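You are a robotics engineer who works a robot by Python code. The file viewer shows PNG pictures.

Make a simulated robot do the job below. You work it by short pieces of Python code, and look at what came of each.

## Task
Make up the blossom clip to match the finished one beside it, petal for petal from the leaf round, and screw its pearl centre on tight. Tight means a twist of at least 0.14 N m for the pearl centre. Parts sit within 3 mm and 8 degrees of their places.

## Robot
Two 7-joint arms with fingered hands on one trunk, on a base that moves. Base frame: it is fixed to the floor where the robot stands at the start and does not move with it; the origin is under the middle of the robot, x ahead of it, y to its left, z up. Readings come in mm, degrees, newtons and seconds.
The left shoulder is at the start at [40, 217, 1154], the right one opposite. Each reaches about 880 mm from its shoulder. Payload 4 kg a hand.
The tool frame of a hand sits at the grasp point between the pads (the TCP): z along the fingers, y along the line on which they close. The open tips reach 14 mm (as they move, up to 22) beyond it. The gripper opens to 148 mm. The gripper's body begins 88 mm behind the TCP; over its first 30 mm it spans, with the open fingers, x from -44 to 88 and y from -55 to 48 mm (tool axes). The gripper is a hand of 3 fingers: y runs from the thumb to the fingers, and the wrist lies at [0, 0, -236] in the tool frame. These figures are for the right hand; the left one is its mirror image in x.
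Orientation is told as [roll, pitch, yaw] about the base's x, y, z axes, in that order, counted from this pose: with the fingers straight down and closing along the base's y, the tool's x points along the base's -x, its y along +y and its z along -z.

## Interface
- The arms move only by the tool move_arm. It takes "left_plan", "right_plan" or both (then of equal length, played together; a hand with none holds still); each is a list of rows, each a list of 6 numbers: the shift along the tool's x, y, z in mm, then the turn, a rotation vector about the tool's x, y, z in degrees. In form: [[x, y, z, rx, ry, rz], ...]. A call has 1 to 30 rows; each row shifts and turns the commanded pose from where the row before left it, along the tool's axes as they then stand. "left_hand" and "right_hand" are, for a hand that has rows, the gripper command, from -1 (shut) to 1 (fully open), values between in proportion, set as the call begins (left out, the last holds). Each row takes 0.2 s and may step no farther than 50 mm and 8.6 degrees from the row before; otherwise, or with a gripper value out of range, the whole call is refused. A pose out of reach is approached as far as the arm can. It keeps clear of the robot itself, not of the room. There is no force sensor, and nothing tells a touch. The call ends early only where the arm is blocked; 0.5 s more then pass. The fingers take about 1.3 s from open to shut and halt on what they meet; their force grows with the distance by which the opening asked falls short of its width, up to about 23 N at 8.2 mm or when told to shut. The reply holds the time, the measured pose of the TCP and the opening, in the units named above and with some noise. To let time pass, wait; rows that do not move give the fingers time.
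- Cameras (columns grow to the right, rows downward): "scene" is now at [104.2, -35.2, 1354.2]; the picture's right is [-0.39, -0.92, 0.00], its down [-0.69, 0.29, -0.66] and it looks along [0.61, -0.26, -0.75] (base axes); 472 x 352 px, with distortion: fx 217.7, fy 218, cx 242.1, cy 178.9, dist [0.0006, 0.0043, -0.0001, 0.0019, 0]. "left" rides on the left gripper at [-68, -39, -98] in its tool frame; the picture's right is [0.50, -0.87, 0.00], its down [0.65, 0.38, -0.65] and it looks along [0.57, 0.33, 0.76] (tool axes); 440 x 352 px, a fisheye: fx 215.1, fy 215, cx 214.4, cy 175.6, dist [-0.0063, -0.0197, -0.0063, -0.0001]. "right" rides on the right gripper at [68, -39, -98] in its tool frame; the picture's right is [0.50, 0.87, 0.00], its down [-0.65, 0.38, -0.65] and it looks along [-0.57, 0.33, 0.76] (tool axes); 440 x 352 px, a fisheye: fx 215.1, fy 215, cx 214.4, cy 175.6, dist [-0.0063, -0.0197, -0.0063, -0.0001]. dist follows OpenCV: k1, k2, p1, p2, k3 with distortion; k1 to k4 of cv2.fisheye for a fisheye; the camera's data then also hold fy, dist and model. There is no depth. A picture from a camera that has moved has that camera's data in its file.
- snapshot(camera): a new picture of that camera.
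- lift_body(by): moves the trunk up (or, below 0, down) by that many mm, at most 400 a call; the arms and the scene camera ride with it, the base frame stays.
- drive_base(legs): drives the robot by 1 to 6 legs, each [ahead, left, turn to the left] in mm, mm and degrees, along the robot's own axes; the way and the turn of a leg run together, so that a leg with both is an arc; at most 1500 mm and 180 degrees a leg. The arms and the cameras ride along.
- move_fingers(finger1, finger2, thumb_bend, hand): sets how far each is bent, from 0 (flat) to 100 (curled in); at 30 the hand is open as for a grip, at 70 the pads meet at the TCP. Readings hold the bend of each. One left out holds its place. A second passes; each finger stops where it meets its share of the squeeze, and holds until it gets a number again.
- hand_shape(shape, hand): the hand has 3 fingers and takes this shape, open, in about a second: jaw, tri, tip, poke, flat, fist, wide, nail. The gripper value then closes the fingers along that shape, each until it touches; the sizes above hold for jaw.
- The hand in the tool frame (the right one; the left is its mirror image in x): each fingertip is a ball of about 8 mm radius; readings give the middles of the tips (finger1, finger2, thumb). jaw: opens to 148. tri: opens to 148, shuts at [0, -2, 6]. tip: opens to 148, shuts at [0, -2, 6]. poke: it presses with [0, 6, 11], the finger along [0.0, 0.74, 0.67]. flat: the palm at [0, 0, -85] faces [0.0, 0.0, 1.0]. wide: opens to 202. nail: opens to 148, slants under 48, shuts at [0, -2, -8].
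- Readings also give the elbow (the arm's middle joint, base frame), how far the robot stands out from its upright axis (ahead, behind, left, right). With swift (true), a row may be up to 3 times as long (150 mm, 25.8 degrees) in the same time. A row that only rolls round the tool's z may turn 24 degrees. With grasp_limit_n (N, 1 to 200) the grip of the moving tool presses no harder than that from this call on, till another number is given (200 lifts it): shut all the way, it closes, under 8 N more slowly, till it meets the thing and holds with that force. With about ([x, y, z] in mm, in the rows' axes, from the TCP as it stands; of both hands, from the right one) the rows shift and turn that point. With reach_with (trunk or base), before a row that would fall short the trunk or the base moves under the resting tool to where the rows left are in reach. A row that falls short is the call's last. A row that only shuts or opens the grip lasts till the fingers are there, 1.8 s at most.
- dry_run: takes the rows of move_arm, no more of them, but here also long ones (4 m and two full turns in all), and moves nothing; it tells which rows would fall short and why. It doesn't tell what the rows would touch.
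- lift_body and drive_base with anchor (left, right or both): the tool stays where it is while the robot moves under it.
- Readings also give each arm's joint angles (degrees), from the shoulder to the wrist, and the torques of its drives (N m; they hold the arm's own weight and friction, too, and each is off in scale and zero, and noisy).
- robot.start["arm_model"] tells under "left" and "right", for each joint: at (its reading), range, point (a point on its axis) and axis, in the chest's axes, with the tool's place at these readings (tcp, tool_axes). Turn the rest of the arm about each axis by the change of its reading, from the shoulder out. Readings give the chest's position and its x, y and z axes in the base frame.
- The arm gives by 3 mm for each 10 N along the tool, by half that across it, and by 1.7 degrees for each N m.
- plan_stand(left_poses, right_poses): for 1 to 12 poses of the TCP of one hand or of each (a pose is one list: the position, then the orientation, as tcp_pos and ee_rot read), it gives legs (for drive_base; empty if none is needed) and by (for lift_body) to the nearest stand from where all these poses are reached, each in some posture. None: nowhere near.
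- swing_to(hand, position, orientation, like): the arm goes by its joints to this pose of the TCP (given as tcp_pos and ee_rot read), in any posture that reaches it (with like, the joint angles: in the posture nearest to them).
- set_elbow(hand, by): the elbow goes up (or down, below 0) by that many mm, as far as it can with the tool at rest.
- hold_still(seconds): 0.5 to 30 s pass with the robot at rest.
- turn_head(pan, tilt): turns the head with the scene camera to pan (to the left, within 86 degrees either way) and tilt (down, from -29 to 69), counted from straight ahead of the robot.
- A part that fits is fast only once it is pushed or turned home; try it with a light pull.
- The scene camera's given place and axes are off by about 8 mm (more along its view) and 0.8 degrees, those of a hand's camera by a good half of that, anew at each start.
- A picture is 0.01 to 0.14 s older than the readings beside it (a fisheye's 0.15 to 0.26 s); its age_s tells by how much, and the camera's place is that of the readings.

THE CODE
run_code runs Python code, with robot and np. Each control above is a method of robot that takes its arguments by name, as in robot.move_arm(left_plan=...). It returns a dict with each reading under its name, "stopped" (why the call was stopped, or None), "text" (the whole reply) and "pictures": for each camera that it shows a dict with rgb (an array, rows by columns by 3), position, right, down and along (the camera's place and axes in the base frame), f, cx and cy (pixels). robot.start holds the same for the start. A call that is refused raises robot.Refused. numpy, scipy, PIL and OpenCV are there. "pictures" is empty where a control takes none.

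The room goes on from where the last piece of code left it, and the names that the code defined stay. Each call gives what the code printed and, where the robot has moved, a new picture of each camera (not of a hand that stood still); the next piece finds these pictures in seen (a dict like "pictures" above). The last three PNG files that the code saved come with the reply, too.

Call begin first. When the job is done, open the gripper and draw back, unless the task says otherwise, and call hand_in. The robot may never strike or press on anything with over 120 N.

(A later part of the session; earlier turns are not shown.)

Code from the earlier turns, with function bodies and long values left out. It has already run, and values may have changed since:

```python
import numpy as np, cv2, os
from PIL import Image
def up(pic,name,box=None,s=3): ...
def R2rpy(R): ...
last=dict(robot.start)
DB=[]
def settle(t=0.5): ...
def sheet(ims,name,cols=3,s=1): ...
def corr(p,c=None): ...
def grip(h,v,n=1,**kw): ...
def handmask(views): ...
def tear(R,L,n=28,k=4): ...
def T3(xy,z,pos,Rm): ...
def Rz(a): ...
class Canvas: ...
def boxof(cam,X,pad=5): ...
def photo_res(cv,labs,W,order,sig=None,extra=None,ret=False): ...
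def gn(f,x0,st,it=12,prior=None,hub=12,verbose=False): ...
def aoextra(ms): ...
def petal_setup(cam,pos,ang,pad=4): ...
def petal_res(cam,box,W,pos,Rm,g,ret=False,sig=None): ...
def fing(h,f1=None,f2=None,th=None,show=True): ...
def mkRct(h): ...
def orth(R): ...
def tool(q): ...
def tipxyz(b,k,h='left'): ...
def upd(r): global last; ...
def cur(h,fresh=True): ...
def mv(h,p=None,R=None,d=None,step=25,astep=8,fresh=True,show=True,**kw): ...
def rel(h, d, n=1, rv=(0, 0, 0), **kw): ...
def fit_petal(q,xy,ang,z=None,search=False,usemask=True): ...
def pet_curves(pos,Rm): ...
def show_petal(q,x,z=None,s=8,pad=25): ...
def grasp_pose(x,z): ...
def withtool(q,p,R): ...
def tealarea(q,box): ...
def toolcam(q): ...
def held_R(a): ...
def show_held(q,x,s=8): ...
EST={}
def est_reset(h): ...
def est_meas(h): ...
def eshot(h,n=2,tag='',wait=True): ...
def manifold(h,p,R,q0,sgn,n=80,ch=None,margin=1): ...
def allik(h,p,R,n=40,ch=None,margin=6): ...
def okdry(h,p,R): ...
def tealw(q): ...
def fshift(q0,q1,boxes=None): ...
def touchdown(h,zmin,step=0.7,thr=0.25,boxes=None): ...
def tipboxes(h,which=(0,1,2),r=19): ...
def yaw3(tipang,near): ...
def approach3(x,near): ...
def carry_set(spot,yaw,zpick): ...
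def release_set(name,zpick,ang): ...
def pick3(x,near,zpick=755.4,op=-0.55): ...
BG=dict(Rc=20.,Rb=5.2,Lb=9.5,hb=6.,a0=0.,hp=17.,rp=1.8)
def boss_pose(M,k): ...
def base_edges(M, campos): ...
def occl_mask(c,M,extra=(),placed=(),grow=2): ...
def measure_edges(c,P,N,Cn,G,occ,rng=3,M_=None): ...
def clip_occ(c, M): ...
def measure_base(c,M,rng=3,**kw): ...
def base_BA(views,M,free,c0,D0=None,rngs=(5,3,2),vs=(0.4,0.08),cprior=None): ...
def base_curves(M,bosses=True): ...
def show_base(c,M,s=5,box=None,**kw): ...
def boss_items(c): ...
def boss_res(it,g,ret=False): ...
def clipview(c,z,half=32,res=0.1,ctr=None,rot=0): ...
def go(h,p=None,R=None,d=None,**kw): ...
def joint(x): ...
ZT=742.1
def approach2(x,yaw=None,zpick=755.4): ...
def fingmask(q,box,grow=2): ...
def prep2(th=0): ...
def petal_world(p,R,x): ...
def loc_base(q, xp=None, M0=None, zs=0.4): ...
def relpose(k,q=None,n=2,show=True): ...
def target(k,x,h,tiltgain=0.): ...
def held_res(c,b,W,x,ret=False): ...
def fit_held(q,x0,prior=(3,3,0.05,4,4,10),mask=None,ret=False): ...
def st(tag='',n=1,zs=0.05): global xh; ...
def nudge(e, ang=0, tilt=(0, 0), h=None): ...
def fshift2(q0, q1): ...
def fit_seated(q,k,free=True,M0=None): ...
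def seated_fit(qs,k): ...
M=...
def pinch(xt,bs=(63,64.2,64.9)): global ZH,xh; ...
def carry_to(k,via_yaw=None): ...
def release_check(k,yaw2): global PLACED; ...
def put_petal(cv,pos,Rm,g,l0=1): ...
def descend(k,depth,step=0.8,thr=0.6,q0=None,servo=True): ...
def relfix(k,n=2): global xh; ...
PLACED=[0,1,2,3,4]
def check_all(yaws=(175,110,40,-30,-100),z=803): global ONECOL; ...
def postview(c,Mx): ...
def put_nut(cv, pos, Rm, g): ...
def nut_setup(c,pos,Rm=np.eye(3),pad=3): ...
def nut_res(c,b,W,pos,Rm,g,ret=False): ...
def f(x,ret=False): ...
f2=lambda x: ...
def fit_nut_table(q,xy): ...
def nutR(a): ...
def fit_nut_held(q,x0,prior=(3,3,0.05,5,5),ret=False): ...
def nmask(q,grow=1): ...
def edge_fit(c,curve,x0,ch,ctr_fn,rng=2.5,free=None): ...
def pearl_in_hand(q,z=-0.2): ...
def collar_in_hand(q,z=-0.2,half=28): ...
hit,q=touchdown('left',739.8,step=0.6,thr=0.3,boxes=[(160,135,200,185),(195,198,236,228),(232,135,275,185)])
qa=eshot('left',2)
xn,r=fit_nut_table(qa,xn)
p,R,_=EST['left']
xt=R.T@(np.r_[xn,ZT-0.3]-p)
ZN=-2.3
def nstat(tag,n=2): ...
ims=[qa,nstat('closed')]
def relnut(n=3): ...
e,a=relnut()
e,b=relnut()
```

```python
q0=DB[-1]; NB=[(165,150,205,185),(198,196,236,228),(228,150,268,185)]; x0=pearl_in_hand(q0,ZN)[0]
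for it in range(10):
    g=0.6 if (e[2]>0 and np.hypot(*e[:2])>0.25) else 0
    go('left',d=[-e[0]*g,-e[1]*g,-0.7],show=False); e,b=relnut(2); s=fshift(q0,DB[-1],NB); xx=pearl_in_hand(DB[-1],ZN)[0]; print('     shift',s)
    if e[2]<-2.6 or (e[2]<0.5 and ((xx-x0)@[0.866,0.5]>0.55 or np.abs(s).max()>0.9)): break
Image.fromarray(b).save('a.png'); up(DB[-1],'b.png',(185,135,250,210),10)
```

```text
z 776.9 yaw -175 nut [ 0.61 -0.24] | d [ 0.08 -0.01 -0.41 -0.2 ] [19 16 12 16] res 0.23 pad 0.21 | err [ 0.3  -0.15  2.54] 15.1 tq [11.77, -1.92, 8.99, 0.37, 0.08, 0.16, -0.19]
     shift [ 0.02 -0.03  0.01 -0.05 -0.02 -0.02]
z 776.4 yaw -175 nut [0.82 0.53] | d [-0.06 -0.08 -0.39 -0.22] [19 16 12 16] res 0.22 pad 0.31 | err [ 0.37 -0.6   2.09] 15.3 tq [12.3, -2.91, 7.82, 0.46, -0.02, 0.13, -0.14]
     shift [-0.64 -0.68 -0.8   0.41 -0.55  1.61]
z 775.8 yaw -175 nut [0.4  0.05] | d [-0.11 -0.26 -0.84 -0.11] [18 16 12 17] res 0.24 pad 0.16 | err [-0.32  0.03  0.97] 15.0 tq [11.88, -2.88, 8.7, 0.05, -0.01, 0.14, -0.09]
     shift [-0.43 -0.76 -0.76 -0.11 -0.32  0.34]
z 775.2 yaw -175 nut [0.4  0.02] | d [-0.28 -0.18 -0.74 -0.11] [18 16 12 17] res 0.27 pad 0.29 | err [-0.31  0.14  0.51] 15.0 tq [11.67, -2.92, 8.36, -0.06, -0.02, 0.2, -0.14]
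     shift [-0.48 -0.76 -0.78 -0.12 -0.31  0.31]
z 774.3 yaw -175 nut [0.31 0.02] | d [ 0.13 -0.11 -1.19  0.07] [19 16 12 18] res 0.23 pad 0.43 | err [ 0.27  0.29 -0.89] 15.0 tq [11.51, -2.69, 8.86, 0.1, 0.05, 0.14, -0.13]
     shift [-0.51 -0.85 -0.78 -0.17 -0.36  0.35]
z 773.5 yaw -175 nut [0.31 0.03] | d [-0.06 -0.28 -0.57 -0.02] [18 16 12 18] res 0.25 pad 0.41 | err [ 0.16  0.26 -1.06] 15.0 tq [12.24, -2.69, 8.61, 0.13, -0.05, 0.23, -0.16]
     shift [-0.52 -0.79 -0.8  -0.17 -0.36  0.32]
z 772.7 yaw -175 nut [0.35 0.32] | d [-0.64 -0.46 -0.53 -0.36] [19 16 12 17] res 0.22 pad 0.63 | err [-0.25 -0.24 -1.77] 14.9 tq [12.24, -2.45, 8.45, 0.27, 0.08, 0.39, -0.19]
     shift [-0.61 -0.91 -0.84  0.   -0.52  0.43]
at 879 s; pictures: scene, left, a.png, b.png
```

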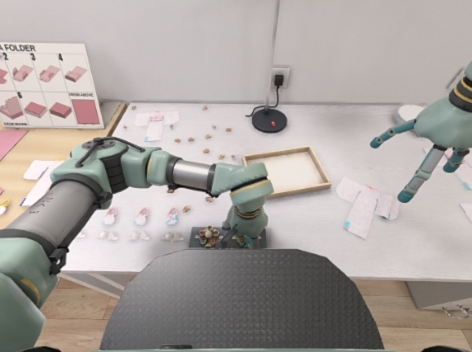

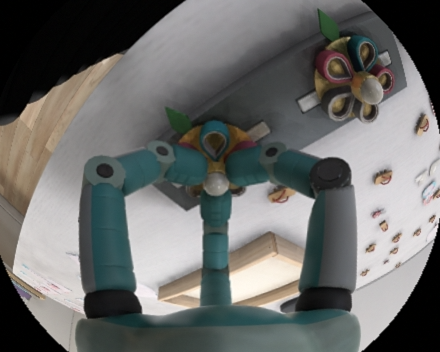

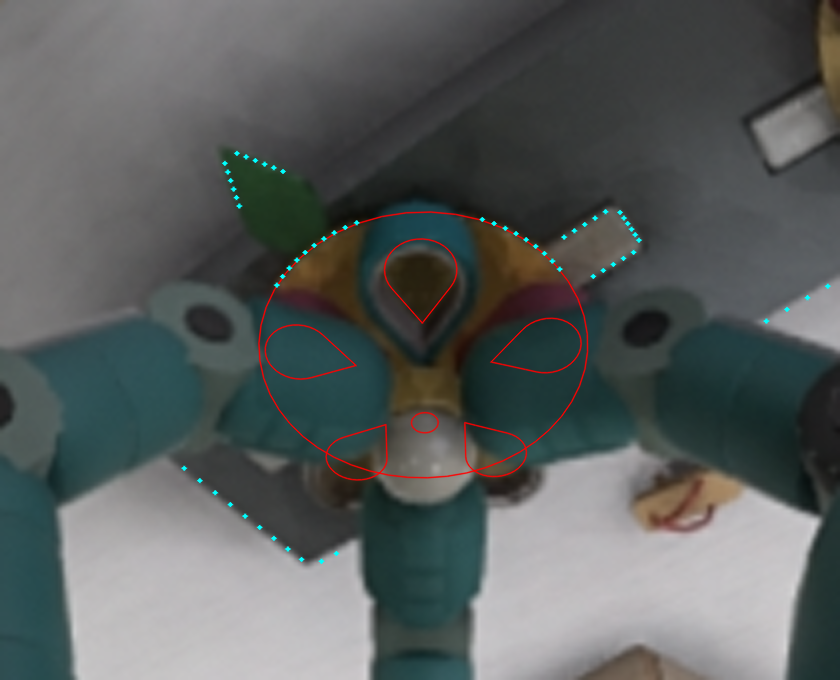

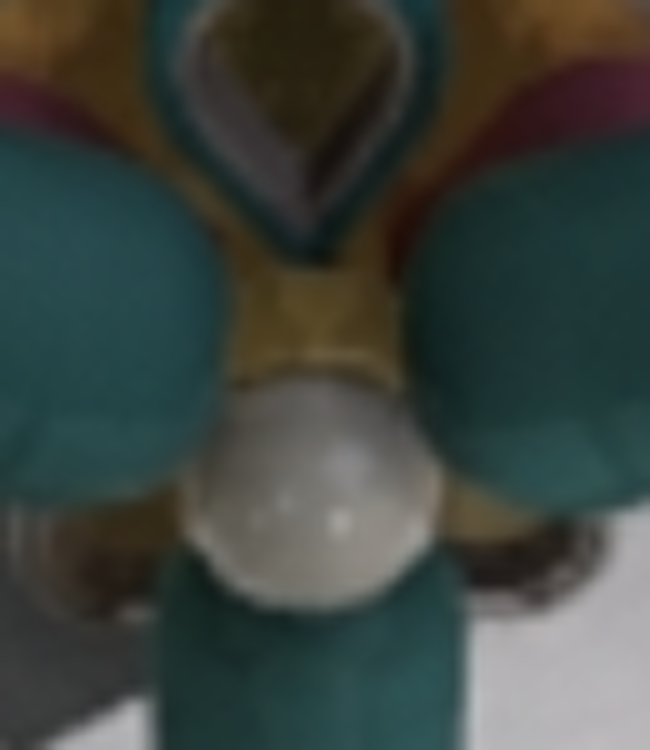

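```python
q0=DB[-1]; x0=pearl_in_hand(q0,ZN)[0]
for it in range(3):
    go('left',d=[0,0,-0.6],show=False); e,b=relnut(2); s=fshift(q0,DB[-1],NB); xx=pearl_in_hand(DB[-1],ZN)[0]; print('     shift',s,DB[-1]['fk'][0])
    if (xx-x0)@[0.866,0.5]>0.4 or np.abs(s).max()>0.6: break
Image.fromarray(b).save('a.png')
```

```text
z 772.2 yaw -175 nut [0.37 0.32] | d [-0.6  -0.45 -0.23 -0.34] [19 16 12 17] res 0.23 pad 0.47 | err [-0.12 -0.23 -1.99] 14.9 tq [11.88, -2.59, 8.29, 0.04, 0.08, 0.33, -0.15]
     shift [ 0.04  0.03 -0.   -0.05  0.01 -0.01] [ 577.29 -549.9   775.36]
z 771.7 yaw -175 nut [1.08 0.32] | d [-0.68 -0.73 -0.45 -0.37] [19 16 12 16] res 0.20 pad 0.24 | err [ 0.54 -0.34 -2.7 ] 15.5 tq [11.4, -2.82, 8.82, 0.0, 0.01, 0.21, -0.22]
     shift [-0.44  1.54  0.12  0.39  0.3   0.63] [ 577.1  -551.07  774.98]
at 881 s; pictures: scene, a.png
```

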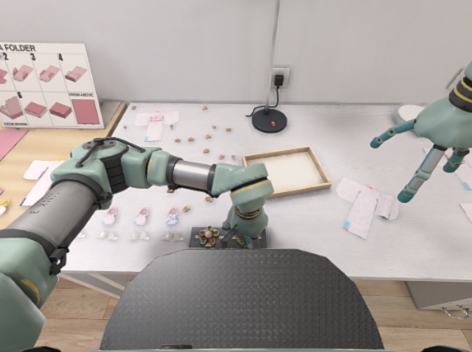

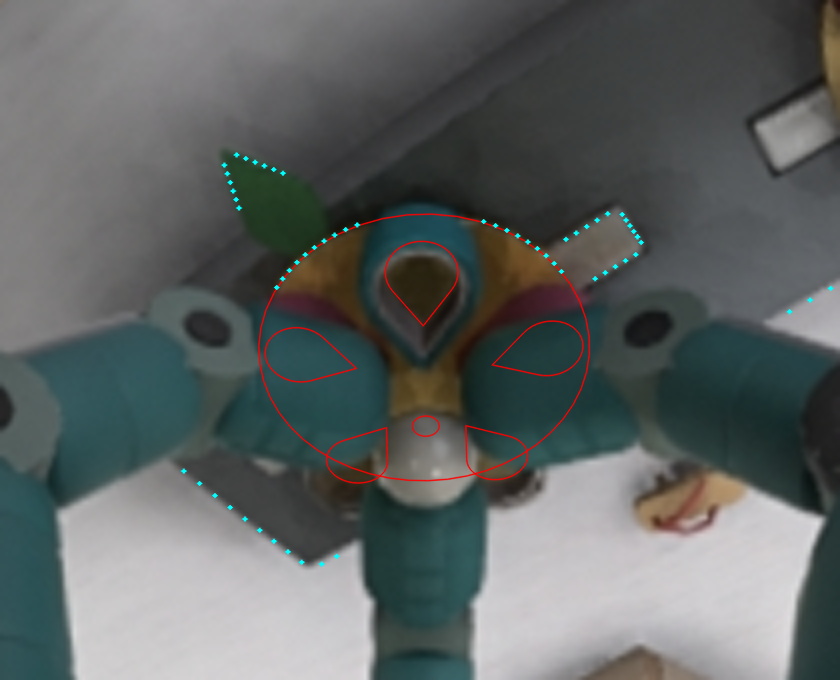

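```python
def tq7(n=4):
    v=[last['left_joint torques'][6]]
    for i in range(n-1): settle(0.5); v.append(last['left_joint torques'][6])
    return np.mean(v)
def turn(deg,dz=0,rate=7.5):
    p,R,w=EST['left']; yw=R2rpy(R)[2]
    go('left',p+[0,0,dz],[0,0,yw+deg],astep=rate,show=False,check=False)
def turnlog(deg,dz=0,n=1):
    turn(deg,dz); t=tq7(3); q=eshot('left',n,wait=False); xx=pearl_in_hand(q,ZN)[0]; d,sd,cnt,r,rp=loc_base(q); p,R=tool(q)
    print('yaw %.0f z %.1f'%(R2rpy(R)[2],p[2]),'nut',xx,'along %.2f'%(xx@[0.866,0.5]),'tool-post',p[:2]+d[:2]-[M['cx'],M['cy']],'dz %.1f clipturn %.2f'%(d[2],d[3]),cnt,'pad %.2f'%rp,'w',last['left_gripper_width'],'t7 %.3f'%t,'j7',last['left_joint angles'][6],np.array(last['left_fingertips'])[:,2])
    return q,t
print('t7',tq7(6)); ims=[]
for k in range(4):
    q,t=turnlog(-30); ims.append(q['rgb'][100:230,140:290])
    if abs(t+0.16)>0.14: break
sheet(ims,'a.png',4,3.2)
```

```text
t7 -0.18666666666666668
yaw 155 z 772.3 nut [ 0.57 -0.1 ] along 0.44 tool-post [-0.34  0.12] dz -0.0 clipturn -1.61 [13 23  7 21] pad 0.26 w 15.5 t7 -0.207 j7 124.1 [-8.7 -8.9 -8.8]
yaw 125 z 772.5 nut [ 0.69 -0.12] along 0.54 tool-post [-0.55  0.39] dz -0.1 clipturn -1.03 [17 16  0 46] pad 0.44 w 15.5 t7 -0.200 j7 99.1 [-8.7 -8.8 -8.8]
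yaw 95 z 772.2 nut [ 0.83 -0.21] along 0.61 tool-post [0.04 0.46] dz -0.1 clipturn -1.10 [14 16 10 19] pad 0.92 w 16.0 t7 -0.153 j7 73.6 [-8.9 -8.9 -8.8]
yaw 65 z 771.9 nut [0.92 0.  ] along 0.80 tool-post [0.23 0.45] dz -0.1 clipturn -0.81 [15 13  7 11] pad 0.69 w 15.5 t7 -0.180 j7 47.6 [-9.1 -9.3 -8.8]
at 893 s; pictures: scene, left, a.png
```

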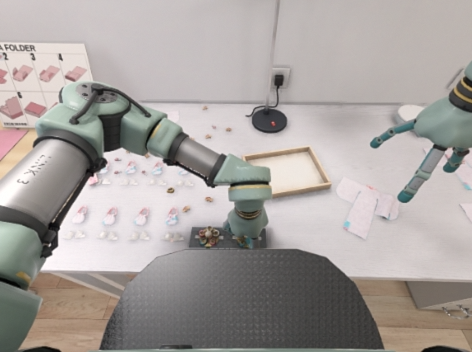

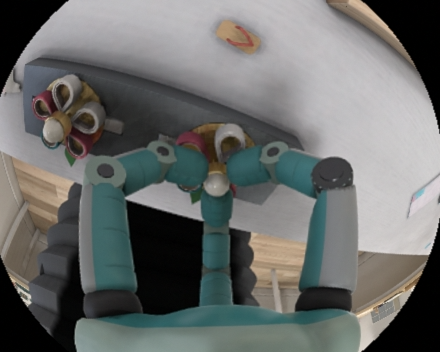

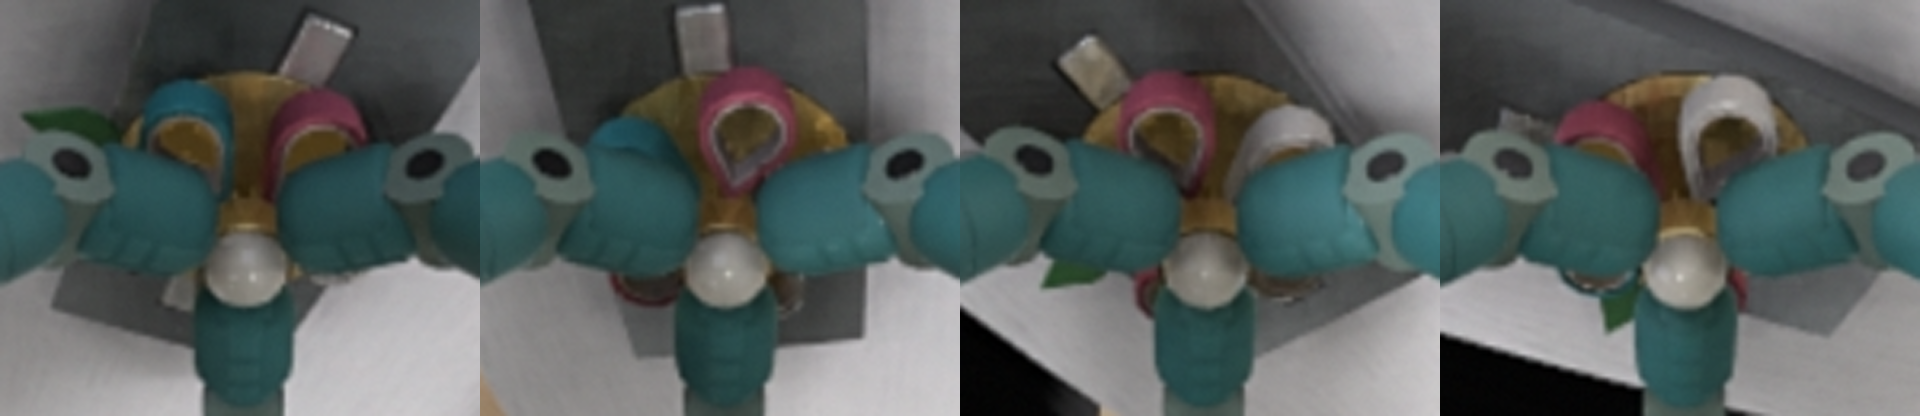

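```python
import inspect
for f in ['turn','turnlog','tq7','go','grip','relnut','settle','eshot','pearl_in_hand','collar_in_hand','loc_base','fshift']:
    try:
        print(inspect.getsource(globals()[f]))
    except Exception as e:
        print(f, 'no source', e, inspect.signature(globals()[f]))
print(EST['left'])
print({k:v for k,v in last.items() if k not in ('pictures','text')})
```

```text
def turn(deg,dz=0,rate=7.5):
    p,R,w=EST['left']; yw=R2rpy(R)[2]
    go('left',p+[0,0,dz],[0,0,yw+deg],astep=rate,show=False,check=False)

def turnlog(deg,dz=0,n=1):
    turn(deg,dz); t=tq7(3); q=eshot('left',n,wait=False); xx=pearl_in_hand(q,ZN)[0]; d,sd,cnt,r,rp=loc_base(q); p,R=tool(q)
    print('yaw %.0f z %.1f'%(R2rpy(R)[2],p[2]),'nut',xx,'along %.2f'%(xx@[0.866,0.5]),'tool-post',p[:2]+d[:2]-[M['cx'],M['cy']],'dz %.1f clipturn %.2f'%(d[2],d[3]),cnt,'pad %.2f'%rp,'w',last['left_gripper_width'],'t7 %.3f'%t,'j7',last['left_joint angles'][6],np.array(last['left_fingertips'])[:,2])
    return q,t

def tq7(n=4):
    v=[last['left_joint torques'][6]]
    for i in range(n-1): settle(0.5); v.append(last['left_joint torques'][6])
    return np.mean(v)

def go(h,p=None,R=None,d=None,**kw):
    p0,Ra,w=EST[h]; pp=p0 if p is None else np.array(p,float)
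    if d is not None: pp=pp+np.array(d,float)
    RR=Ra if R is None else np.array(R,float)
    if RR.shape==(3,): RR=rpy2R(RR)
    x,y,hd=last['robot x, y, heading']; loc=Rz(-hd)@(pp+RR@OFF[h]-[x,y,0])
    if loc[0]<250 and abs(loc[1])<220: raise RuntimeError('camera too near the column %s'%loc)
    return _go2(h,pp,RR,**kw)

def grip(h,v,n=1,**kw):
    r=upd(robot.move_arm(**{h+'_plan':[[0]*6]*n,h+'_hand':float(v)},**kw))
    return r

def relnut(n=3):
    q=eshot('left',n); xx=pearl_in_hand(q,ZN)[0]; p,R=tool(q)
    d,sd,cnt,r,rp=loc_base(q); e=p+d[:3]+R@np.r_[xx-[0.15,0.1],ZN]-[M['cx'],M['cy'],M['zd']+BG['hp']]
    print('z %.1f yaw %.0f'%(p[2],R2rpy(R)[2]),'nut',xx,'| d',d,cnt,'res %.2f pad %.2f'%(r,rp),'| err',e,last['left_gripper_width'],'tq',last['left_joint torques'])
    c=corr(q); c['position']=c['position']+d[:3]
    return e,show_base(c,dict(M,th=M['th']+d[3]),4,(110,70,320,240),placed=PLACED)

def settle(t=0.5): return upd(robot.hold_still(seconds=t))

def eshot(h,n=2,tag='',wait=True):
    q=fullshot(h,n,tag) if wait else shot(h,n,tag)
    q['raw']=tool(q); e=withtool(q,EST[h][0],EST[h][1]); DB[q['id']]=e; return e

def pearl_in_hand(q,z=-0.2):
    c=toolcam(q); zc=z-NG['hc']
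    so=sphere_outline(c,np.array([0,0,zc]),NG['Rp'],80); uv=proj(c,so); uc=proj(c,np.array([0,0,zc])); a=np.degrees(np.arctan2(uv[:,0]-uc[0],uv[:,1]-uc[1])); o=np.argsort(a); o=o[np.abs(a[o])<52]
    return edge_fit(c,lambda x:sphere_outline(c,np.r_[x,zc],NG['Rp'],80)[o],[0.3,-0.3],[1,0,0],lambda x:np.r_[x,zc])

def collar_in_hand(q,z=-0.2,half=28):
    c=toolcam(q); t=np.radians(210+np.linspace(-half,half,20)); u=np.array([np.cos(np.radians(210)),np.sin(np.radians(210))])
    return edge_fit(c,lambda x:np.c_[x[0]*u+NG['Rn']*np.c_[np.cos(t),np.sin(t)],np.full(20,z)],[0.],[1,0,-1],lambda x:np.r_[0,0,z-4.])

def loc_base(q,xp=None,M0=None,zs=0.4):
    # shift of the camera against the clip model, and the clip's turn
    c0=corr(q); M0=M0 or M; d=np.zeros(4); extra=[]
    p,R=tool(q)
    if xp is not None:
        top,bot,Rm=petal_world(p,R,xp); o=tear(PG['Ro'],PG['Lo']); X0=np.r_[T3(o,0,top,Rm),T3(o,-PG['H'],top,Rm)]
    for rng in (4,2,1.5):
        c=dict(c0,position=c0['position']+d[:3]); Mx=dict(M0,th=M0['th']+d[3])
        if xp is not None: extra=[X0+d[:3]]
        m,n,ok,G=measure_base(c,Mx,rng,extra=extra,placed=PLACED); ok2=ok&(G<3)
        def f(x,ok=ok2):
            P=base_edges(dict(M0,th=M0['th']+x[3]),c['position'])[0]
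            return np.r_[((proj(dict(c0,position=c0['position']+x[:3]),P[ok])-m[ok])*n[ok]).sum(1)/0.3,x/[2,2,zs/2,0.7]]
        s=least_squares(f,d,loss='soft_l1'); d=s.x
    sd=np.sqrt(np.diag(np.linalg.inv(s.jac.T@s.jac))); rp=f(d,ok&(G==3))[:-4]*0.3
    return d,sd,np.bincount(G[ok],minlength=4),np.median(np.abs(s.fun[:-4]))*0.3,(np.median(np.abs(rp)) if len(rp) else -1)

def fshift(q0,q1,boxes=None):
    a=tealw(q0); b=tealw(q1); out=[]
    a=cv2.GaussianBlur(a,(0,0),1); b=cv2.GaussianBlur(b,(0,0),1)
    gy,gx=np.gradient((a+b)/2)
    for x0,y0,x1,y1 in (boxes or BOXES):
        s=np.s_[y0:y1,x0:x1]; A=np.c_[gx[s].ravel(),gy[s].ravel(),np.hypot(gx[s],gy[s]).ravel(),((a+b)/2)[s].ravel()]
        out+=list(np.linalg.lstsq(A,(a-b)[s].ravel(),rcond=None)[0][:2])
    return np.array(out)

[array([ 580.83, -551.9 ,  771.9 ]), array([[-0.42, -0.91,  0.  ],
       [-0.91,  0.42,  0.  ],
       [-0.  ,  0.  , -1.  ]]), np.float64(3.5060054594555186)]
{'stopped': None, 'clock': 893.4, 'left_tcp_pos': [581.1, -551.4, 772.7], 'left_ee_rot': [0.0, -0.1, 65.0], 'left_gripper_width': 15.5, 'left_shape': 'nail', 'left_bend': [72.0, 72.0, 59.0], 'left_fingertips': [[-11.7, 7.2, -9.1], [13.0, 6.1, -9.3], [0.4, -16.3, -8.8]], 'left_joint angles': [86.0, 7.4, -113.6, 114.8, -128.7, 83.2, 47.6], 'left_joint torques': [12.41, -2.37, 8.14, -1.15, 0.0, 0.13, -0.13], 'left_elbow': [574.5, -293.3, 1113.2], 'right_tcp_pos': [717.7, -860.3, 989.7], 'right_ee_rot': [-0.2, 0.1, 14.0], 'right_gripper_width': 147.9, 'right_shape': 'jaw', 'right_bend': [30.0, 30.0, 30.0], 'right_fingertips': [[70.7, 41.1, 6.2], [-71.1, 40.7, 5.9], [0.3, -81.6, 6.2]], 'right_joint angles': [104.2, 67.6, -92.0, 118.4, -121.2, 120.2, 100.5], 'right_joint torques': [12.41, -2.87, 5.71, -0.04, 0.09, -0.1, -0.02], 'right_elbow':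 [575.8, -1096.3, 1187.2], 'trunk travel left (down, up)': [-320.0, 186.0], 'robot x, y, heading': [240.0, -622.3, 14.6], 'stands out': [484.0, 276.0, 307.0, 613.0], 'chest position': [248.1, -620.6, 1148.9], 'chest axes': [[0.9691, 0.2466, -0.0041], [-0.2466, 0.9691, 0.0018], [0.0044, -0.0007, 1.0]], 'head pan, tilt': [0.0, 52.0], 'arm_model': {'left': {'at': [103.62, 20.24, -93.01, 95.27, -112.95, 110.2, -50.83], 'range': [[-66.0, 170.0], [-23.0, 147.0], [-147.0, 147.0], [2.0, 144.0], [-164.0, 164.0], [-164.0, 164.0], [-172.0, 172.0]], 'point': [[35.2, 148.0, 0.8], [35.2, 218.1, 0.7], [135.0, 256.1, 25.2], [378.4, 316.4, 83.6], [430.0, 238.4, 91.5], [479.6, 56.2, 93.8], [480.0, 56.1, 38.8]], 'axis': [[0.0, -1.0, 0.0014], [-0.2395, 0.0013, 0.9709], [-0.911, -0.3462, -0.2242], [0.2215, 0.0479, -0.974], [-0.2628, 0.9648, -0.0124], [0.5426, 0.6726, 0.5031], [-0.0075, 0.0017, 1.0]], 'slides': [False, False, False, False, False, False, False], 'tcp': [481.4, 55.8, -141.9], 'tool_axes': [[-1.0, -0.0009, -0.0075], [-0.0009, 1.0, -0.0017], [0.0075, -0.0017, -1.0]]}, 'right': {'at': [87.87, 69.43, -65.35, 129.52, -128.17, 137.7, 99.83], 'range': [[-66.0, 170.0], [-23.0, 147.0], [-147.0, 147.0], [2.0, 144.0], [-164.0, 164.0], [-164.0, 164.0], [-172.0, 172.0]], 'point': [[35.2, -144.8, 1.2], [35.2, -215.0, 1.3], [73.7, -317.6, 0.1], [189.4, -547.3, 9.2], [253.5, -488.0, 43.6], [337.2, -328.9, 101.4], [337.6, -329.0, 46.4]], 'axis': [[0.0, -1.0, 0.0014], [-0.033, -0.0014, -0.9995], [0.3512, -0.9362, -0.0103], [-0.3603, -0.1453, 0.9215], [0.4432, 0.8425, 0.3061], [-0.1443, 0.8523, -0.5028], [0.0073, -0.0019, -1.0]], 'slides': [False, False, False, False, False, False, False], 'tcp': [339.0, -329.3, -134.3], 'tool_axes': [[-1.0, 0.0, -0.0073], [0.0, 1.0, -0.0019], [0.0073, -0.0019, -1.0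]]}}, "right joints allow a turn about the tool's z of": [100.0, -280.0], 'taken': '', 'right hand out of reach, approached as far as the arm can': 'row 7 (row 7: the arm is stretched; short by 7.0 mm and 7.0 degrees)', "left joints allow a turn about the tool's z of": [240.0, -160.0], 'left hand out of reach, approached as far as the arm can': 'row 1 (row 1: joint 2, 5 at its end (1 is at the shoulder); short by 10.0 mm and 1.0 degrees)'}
at 893 s; pictures: none, as the robot has not moved
```

```python
ims=[]
for i in range(4):
    q,t=turnlog(-50,-0.1,2)
    ims.append(q['rgb'])
    if abs(t+0.17)>0.12: break
from PIL import Image
Image.fromarray(np.vstack([np.hstack([up(im[60:260,100:330],3) for im in ims[:2]]),np.hstack([up(im[60:260,100:330],3) for im in (ims+ims)[2:4]])]).astype(np.uint8)).save('a.png')
```

```text
yaw 15 z 772.1 nut [ 0.15 -0.15] along 0.06 tool-post [-0.04  0.32] dz 0.1 clipturn -1.20 [13 14  8 18] pad 0.26 w 14.4 t7 -0.220 j7 3.8 [-9.2 -8.3 -8.1]
yaw -35 z 772.2 nut [ 0.16 -0.02] along 0.13 tool-post [-0.15 -0.15] dz -0.0 clipturn -1.78 [18 12  0 26] pad 0.78 w 14.5 t7 -0.193 j7 -40.9 [-8.9 -8.3 -8.6]
yaw -85 z 772.2 nut [-0.02  0.06] along 0.01 tool-post [0.1  0.16] dz -0.7 clipturn -0.95 [17 22 12  6] pad 0.46 w 14.5 t7 -0.233 j7 -86.3 [-9.  -7.8 -8.6]
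yaw -135 z 772.1 nut [0.32 0.22] along 0.39 tool-post [-0.49  0.21] dz -0.2 clipturn -1.63 [11  2 12 20] pad 0.21 w 15.5 t7 -0.197 j7 -136.4 [-8.7 -8.  -8.5]
Traceback (most recent call last):
  File "code114", line 7, in <module>
    Image.fromarray(np.vstack([np.hstack([up(im[60:260,100:330],3) for im in ims[:2]]),np.hstack([up(im[60:260,100:330],3) for im in (ims+ims)[2:4]])]).astype(np.uint8)).save('a.png')
                                          ~~^^^^^^^^^^^^^^^^^^^^^^
  File "code1", line 13, in up
    Image.fromarray(im).save(name)
    ~~~~~~~~~~~~~~~~~~~~~~~~^^^^^^
ValueError: unknown file extension:
at 905 s; pictures: scene, left
```

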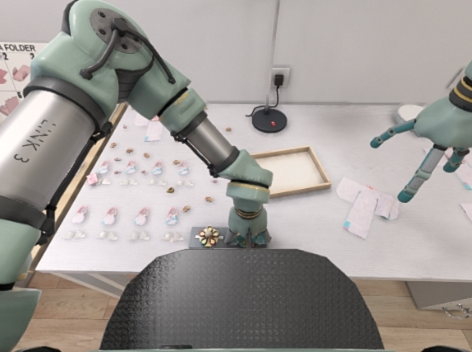

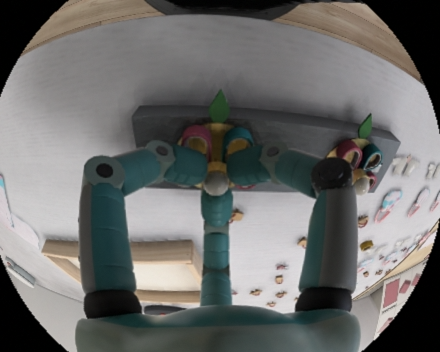

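```python
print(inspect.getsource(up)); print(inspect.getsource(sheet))
def crop(im,b,s): 
    return cv2.resize(np.ascontiguousarray(im[b[1]:b[3],b[0]:b[2]]).astype(np.uint8),None,fx=s,fy=s,interpolation=cv2.INTER_CUBIC)
def gam(im,g=0.65): return (255*(im/255.)**g).astype(np.uint8)
B=(150,100,290,230)
Image.fromarray(gam(np.vstack([np.hstack([crop(im,B,6) for im in ims[:2]]),np.hstack([crop(im,B,6) for im in ims[2:4]])]))).save('a.png')
print(NB, list(DB.keys())[-12:])
```

```text
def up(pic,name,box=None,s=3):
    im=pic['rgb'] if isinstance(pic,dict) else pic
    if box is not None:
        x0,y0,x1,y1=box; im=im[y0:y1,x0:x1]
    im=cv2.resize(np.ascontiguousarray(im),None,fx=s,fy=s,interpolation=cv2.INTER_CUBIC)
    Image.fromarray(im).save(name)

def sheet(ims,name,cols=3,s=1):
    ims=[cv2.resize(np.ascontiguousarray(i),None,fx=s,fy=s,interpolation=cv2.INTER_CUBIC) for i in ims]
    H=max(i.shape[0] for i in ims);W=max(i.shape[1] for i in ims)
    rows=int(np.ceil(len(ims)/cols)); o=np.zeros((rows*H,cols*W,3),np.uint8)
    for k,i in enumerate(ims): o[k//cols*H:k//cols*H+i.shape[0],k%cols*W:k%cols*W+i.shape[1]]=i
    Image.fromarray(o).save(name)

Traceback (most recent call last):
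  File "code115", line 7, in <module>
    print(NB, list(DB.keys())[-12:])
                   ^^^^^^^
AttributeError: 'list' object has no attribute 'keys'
at 905 s; pictures: a.png
```

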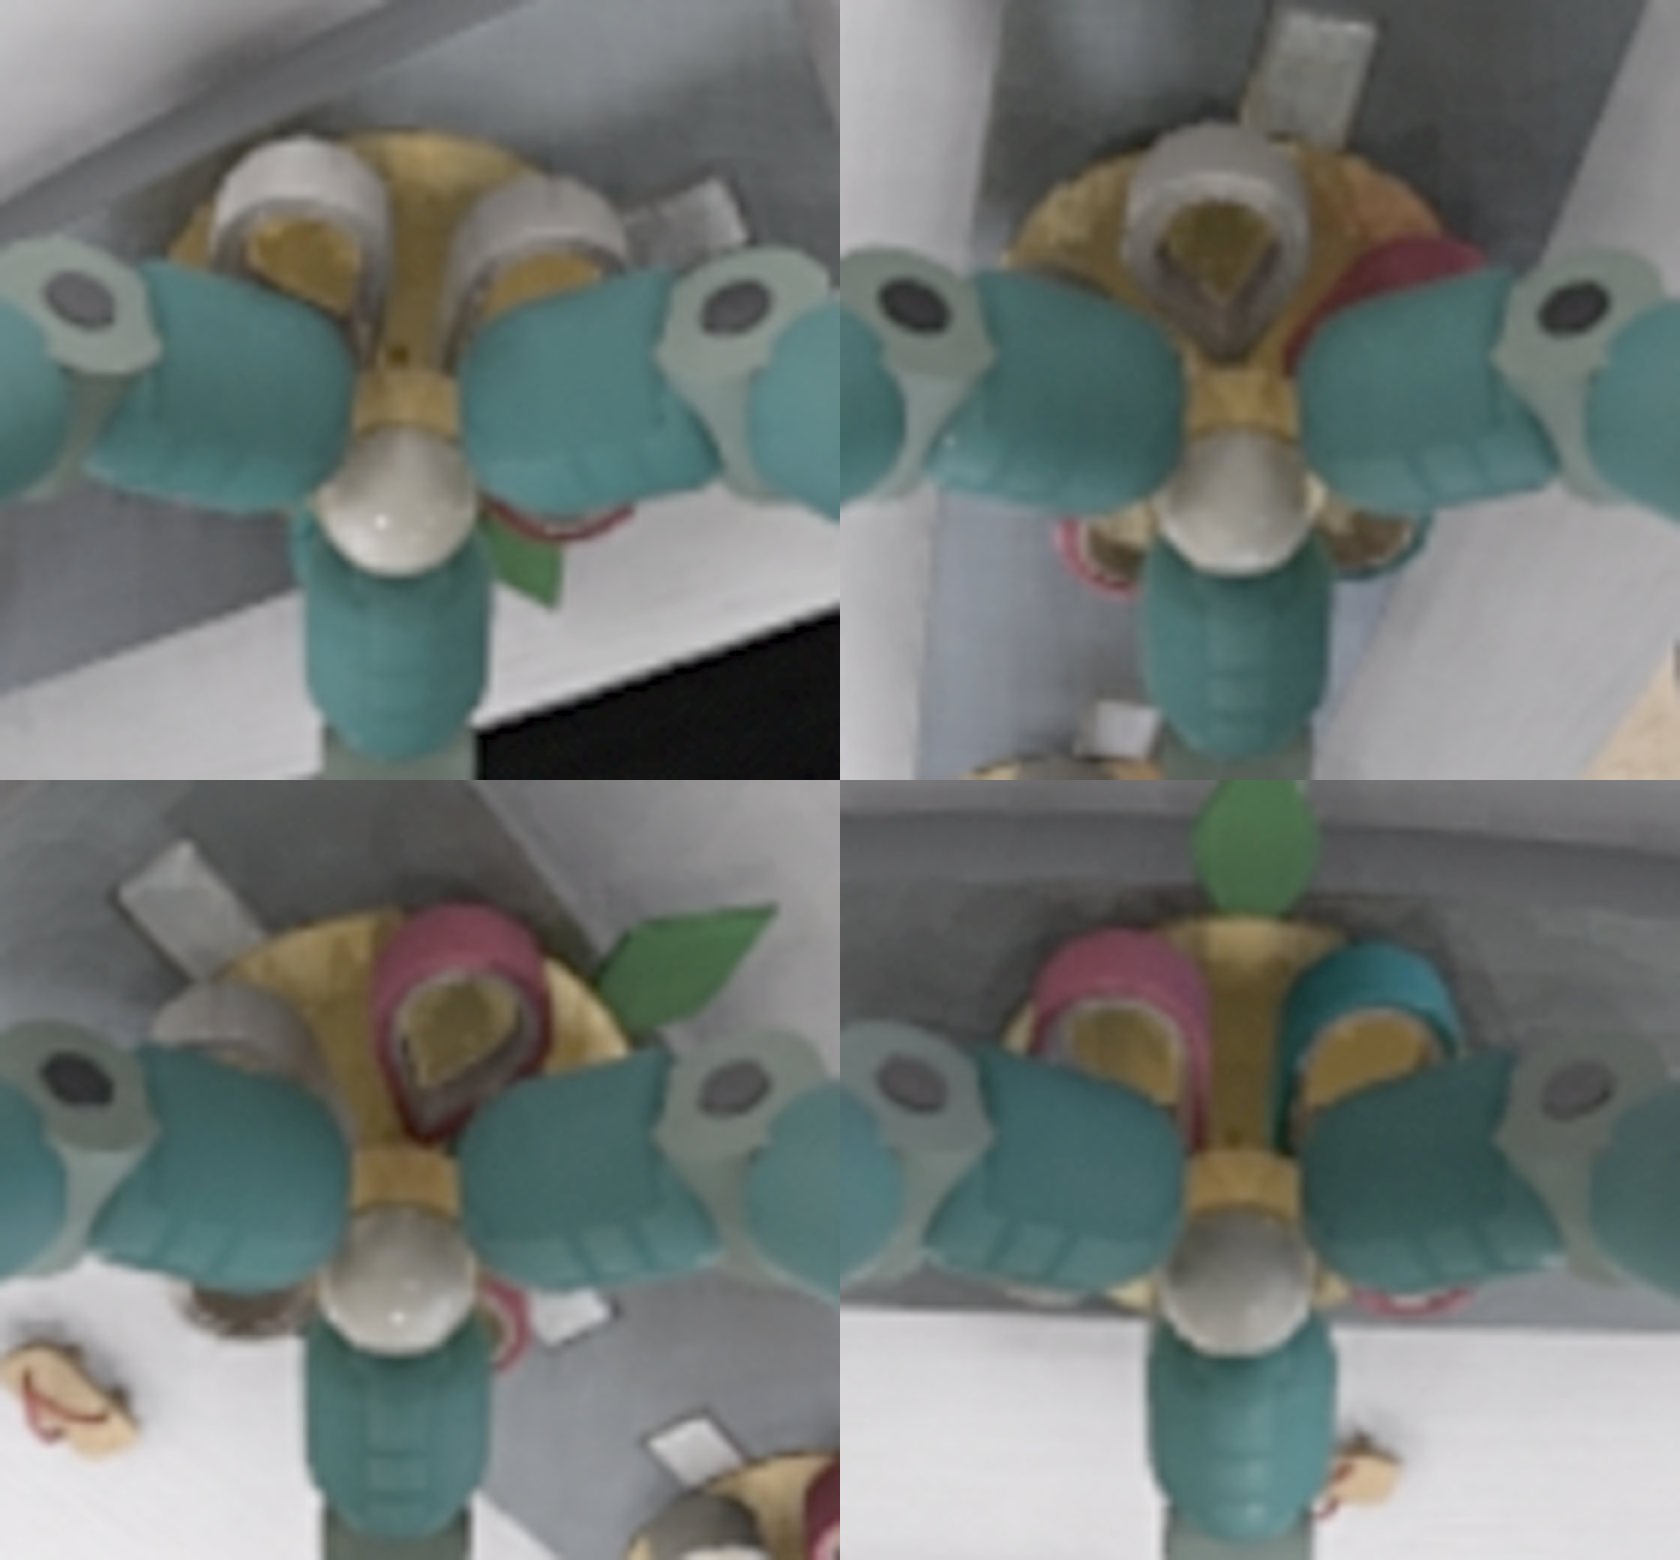

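```python
def gshift(q0,q1,box):
    x0,y0,x1,y1=box
    a=cv2.GaussianBlur(q0['rgb'].astype(np.float32),(0,0),0.8); b=cv2.GaussianBlur(q1['rgb'].astype(np.float32),(0,0),0.8)
    d=np.zeros(2); yy,xx=np.mgrid[y0:y1,x0:x1].astype(np.float32)
    for it in range(8):
        bb=cv2.remap(b,xx+np.float32(d[0]),yy+np.float32(d[1]),cv2.INTER_CUBIC); aa=a[y0:y1,x0:x1]
        m=(aa+bb)/2; gy=np.gradient(m,axis=0); gx=np.gradient(m,axis=1)
        A=np.c_[gx.ravel(),gy.ravel(),m.ravel(),np.ones(m.size)]
        d+=np.linalg.lstsq(A,(aa-bb).ravel(),rcond=None)[0][:2]
    return np.round(d,2)
BX=dict(pearl=(207,188,226,198),collarTop=(210,166,223,175),leaf=(205,88,234,116),petL=(182,121,208,138),petR=(226,122,252,140),pad=(128,98,175,125),sample=(330,138,385,160),fingerL=(160,140,190,152))
q0=eshot('left',4)
print(EST['left'][0])
go('left',d=[0,0,1.0],show=False,check=False); q1=eshot('left',4)
print({k:tuple(gshift(q0,q1,b)) for k,b in BX.items()}, last['left_joint torques'])
go('left',d=[0,0,1.0],show=False,check=False); q2=eshot('left',4)
print({k:tuple(gshift(q0,q2,b)) for k,b in BX.items()}, last['left_joint torques'])
B=(120,80,300,230)
Image.fromarray(gam(np.hstack([crop(q['rgb'],B,5) for q in (q0,q2)]))).save('a.png')
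```

```text
[ 581.05 -552.28  772.13]
{'pearl': (np.float64(-0.06), np.float64(-0.68)), 'collarTop': (np.float64(0.43), np.float64(-0.93)), 'leaf': (np.float64(0.39), np.float64(-0.03)), 'petL': (np.float64(0.03), np.float64(0.07)), 'petR': (np.float64(-0.0), np.float64(-0.17)), 'pad': (np.float64(0.07), np.float64(-0.33)), 'sample': (np.float64(-0.45), np.float64(-0.44)), 'fingerL': (np.float64(0.08), np.float64(-0.05))} [12.94, -0.06, 6.67, -2.71, 0.05, 0.1, -0.15]
{'pearl': (np.float64(-0.3), np.float64(-0.71)), 'collarTop': (np.float64(0.38), np.float64(-0.87)), 'leaf': (np.float64(0.24), np.float64(-0.41)), 'petL': (np.float64(-0.09), np.float64(-0.31)), 'petR': (np.float64(0.03), np.float64(-0.31)), 'pad': (np.float64(0.15), np.float64(-0.95)), 'sample': (np.float64(-1.06), np.float64(-1.15)), 'fingerL': (np.float64(0.26), np.float64(-0.95))} [12.44, -0.11, 7.51, -2.6, 0.02, 0.03, -0.13]
at 908 s; pictures: scene, a.png
```

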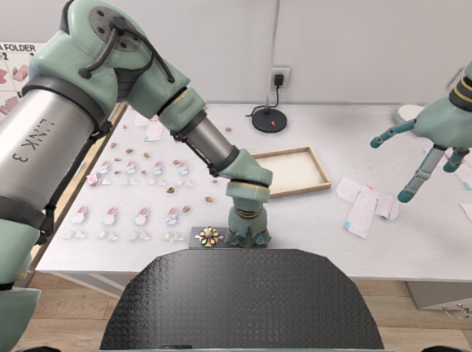

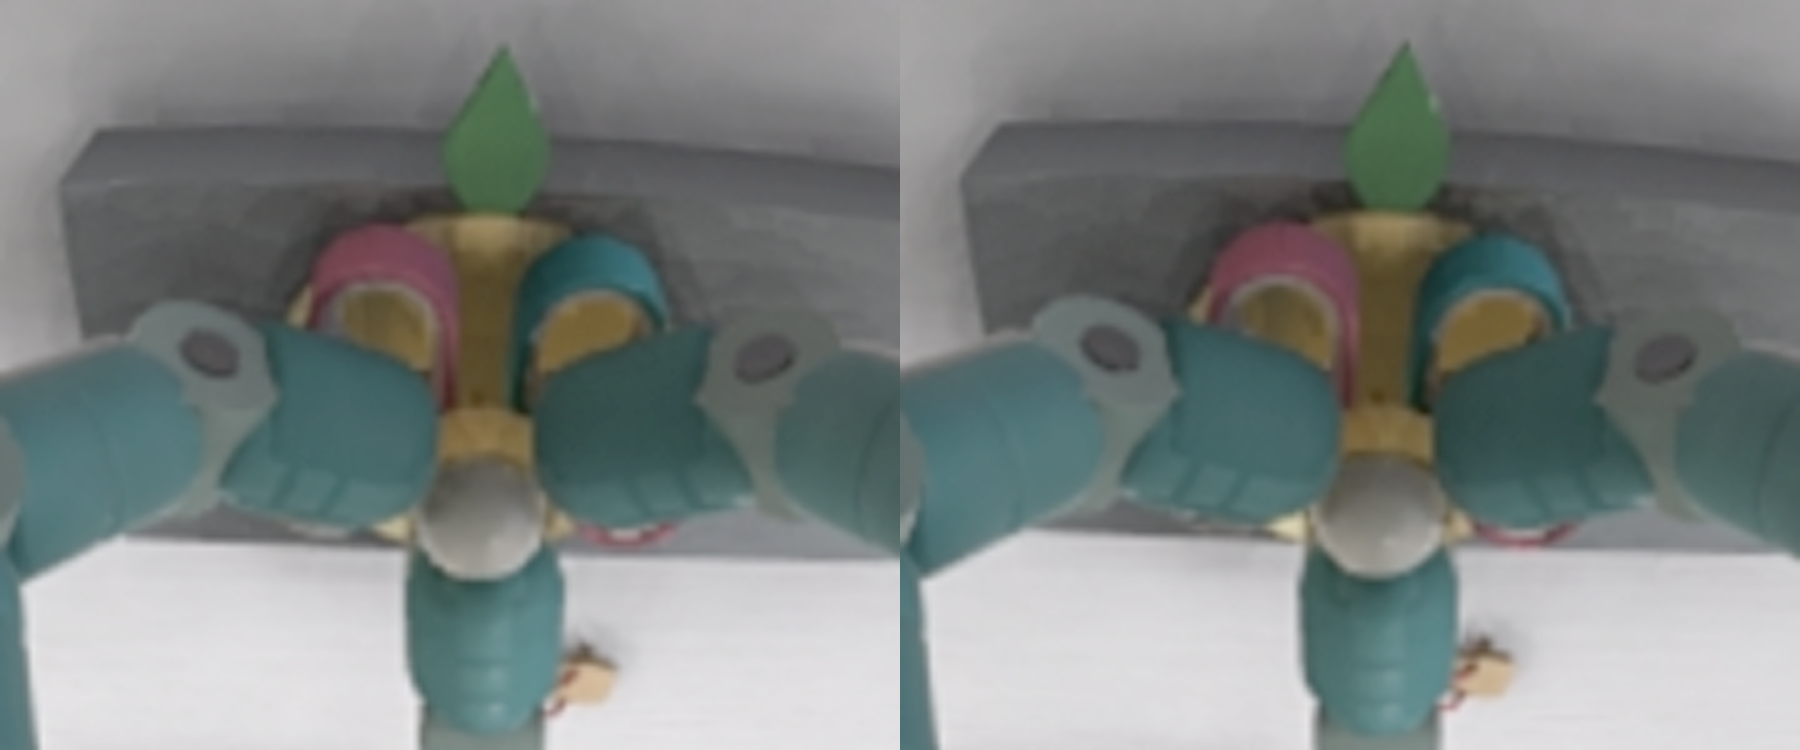

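```python
def shifts(q0,q1): return ' '.join('%s(%.2f,%.2f)'%(k,*gshift(q0,q1,b)) for k,b in BX.items())
go('left',d=[0,0,1.5],show=False,check=False); q3=eshot('left',4)
print(shifts(q0,q3), last['left_joint torques'],last['left_tcp_pos'])
Image.fromarray(gam(np.hstack([crop(q['rgb'],B,5) for q in (q0,q3)]))).save('a.png')
```

```text
pearl(-0.47,-0.68) collarTop(0.56,-1.01) leaf(0.78,-0.95) petL(-0.07,-0.83) petR(0.40,-0.31) pad(0.83,-2.18) sample(-2.15,-2.86) fingerL(0.18,-0.65) [12.53, 0.42, 6.86, -2.72, 0.06, 0.08, -0.2] [581.3, -551.3, 775.2]
at 909 s; pictures: scene, a.png
```

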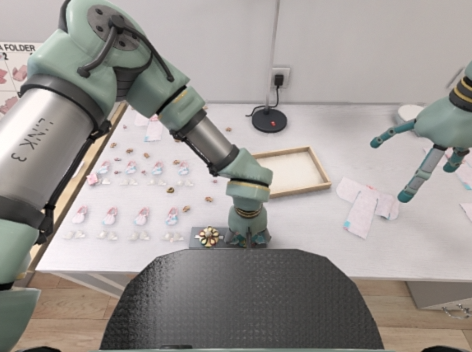

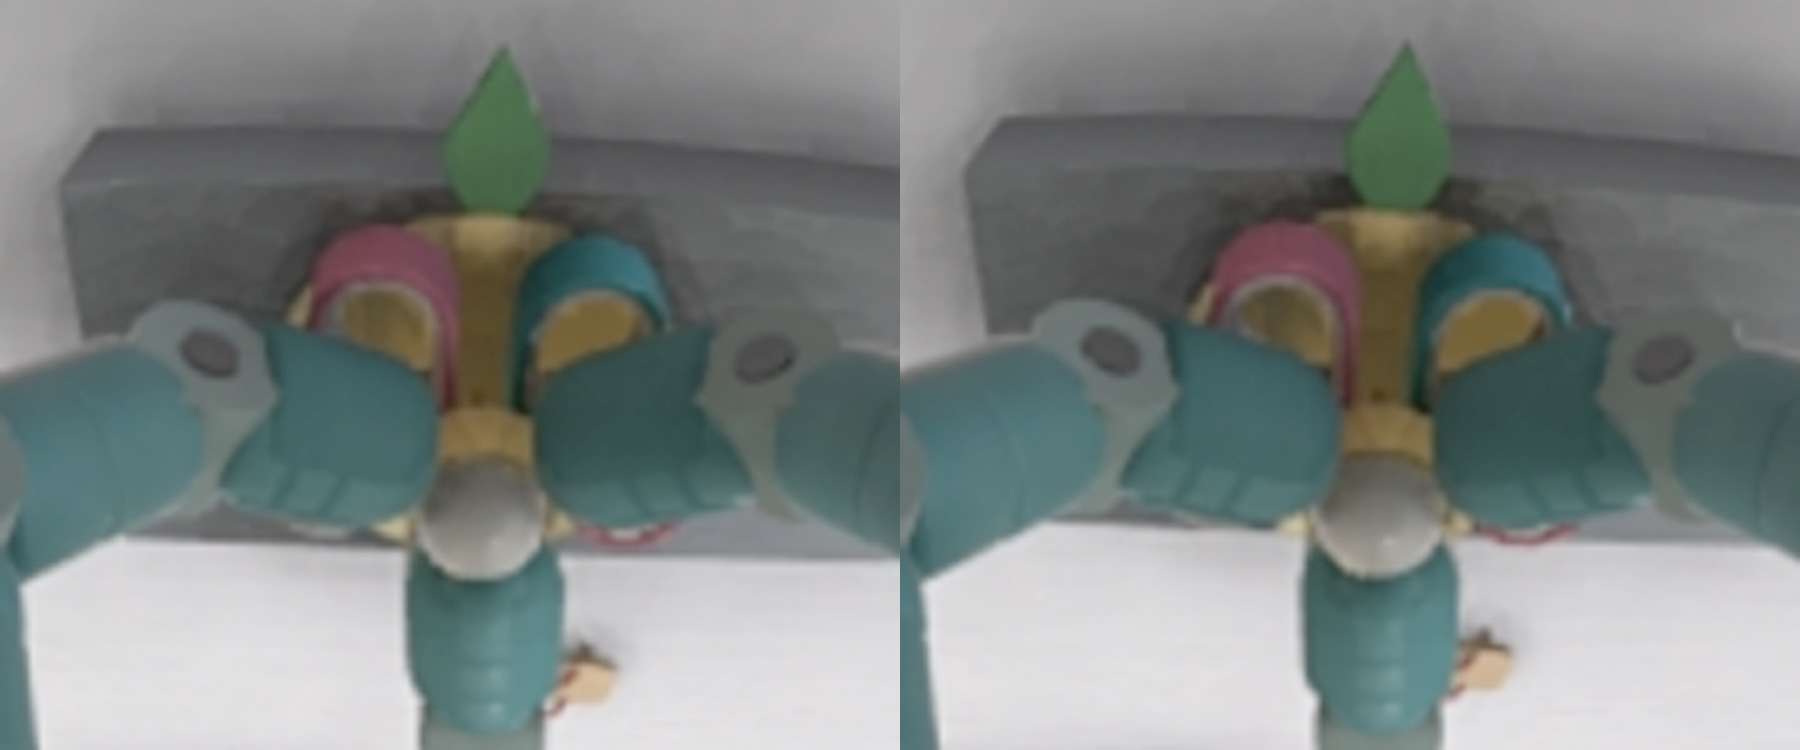

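```python
go('left',d=[0,0,-2.0],show=False,check=False); q4=eshot('left',4); print(shifts(q0,q4),last['left_tcp_pos'])
go('left',d=[0,0,-1.7],show=False,check=False); q5=eshot('left',4); print(shifts(q0,q5),last['left_tcp_pos'], last['left_joint torques'])
print(EST['left'][0]); print(loc_base(q5))
```

```text
pearl(0.11,-0.44) collarTop(0.20,-0.85) leaf(-0.32,-0.14) petL(-0.57,0.05) petR(-0.06,-0.36) pad(0.12,-0.99) sample(-1.51,-1.20) fingerL(-0.19,-0.47) [580.3, -551.4, 774.1]
pearl(-0.02,-0.33) collarTop(0.90,0.01) leaf(0.01,-0.05) petL(0.03,0.02) petR(0.04,-0.12) pad(-0.83,-0.31) sample(-0.51,-0.33) fingerL(0.01,-0.22) [581.1, -553.3, 771.8] [12.8, -0.3, 7.15, -2.83, 0.17, 0.22, -0.22]
[ 581.07 -552.27  771.43]
(array([-0.41, -0.17, -0.36, -1.42]), array([0.21, 0.15, 0.43, 0.23]), array([11,  2, 12, 19]), np.float64(0.18799068617381523), np.float64(0.22634101415798652))
at 911 s; pictures: scene, left
```

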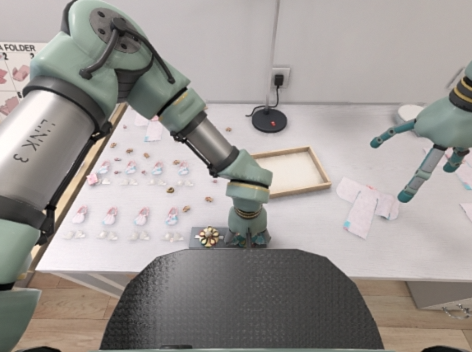

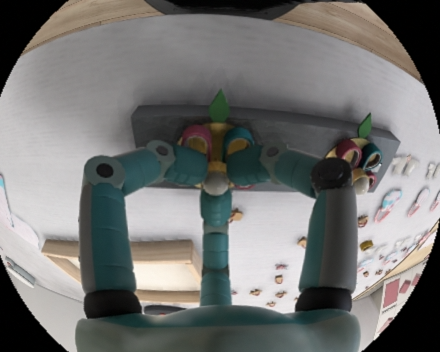

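```python
r=grip('left',-0.62); settle(0.5); print(last['left_gripper_width'],last['left_fingertips'])
qa=eshot('left',3)
go('left',d=[0,0,22],show=False,check=False)
V=[]
for yw in (-135,-60,20,100,185):
    p,R,w=EST['left']
    go('left',p,[0,0,yw],show=False); V.append(eshot('left',3))
print(last['left_joint angles'],last['left_tcp_pos'])
B=(150,80,290,230)
sheet([gam(crop(q['rgb'],B,4)) for q in [qa]+V],'a.png',3)
```

```text
27.0 [[-18.9, 10.6, -7.7], [19.2, 11.2, -8.2], [-0.1, -22.2, -7.3]]
[66.9, 11.8, -88.2, 116.5, -152.8, 119.7, 142.8] [580.9, -551.9, 793.8]
at 927 s; pictures: scene, left, a.png
```

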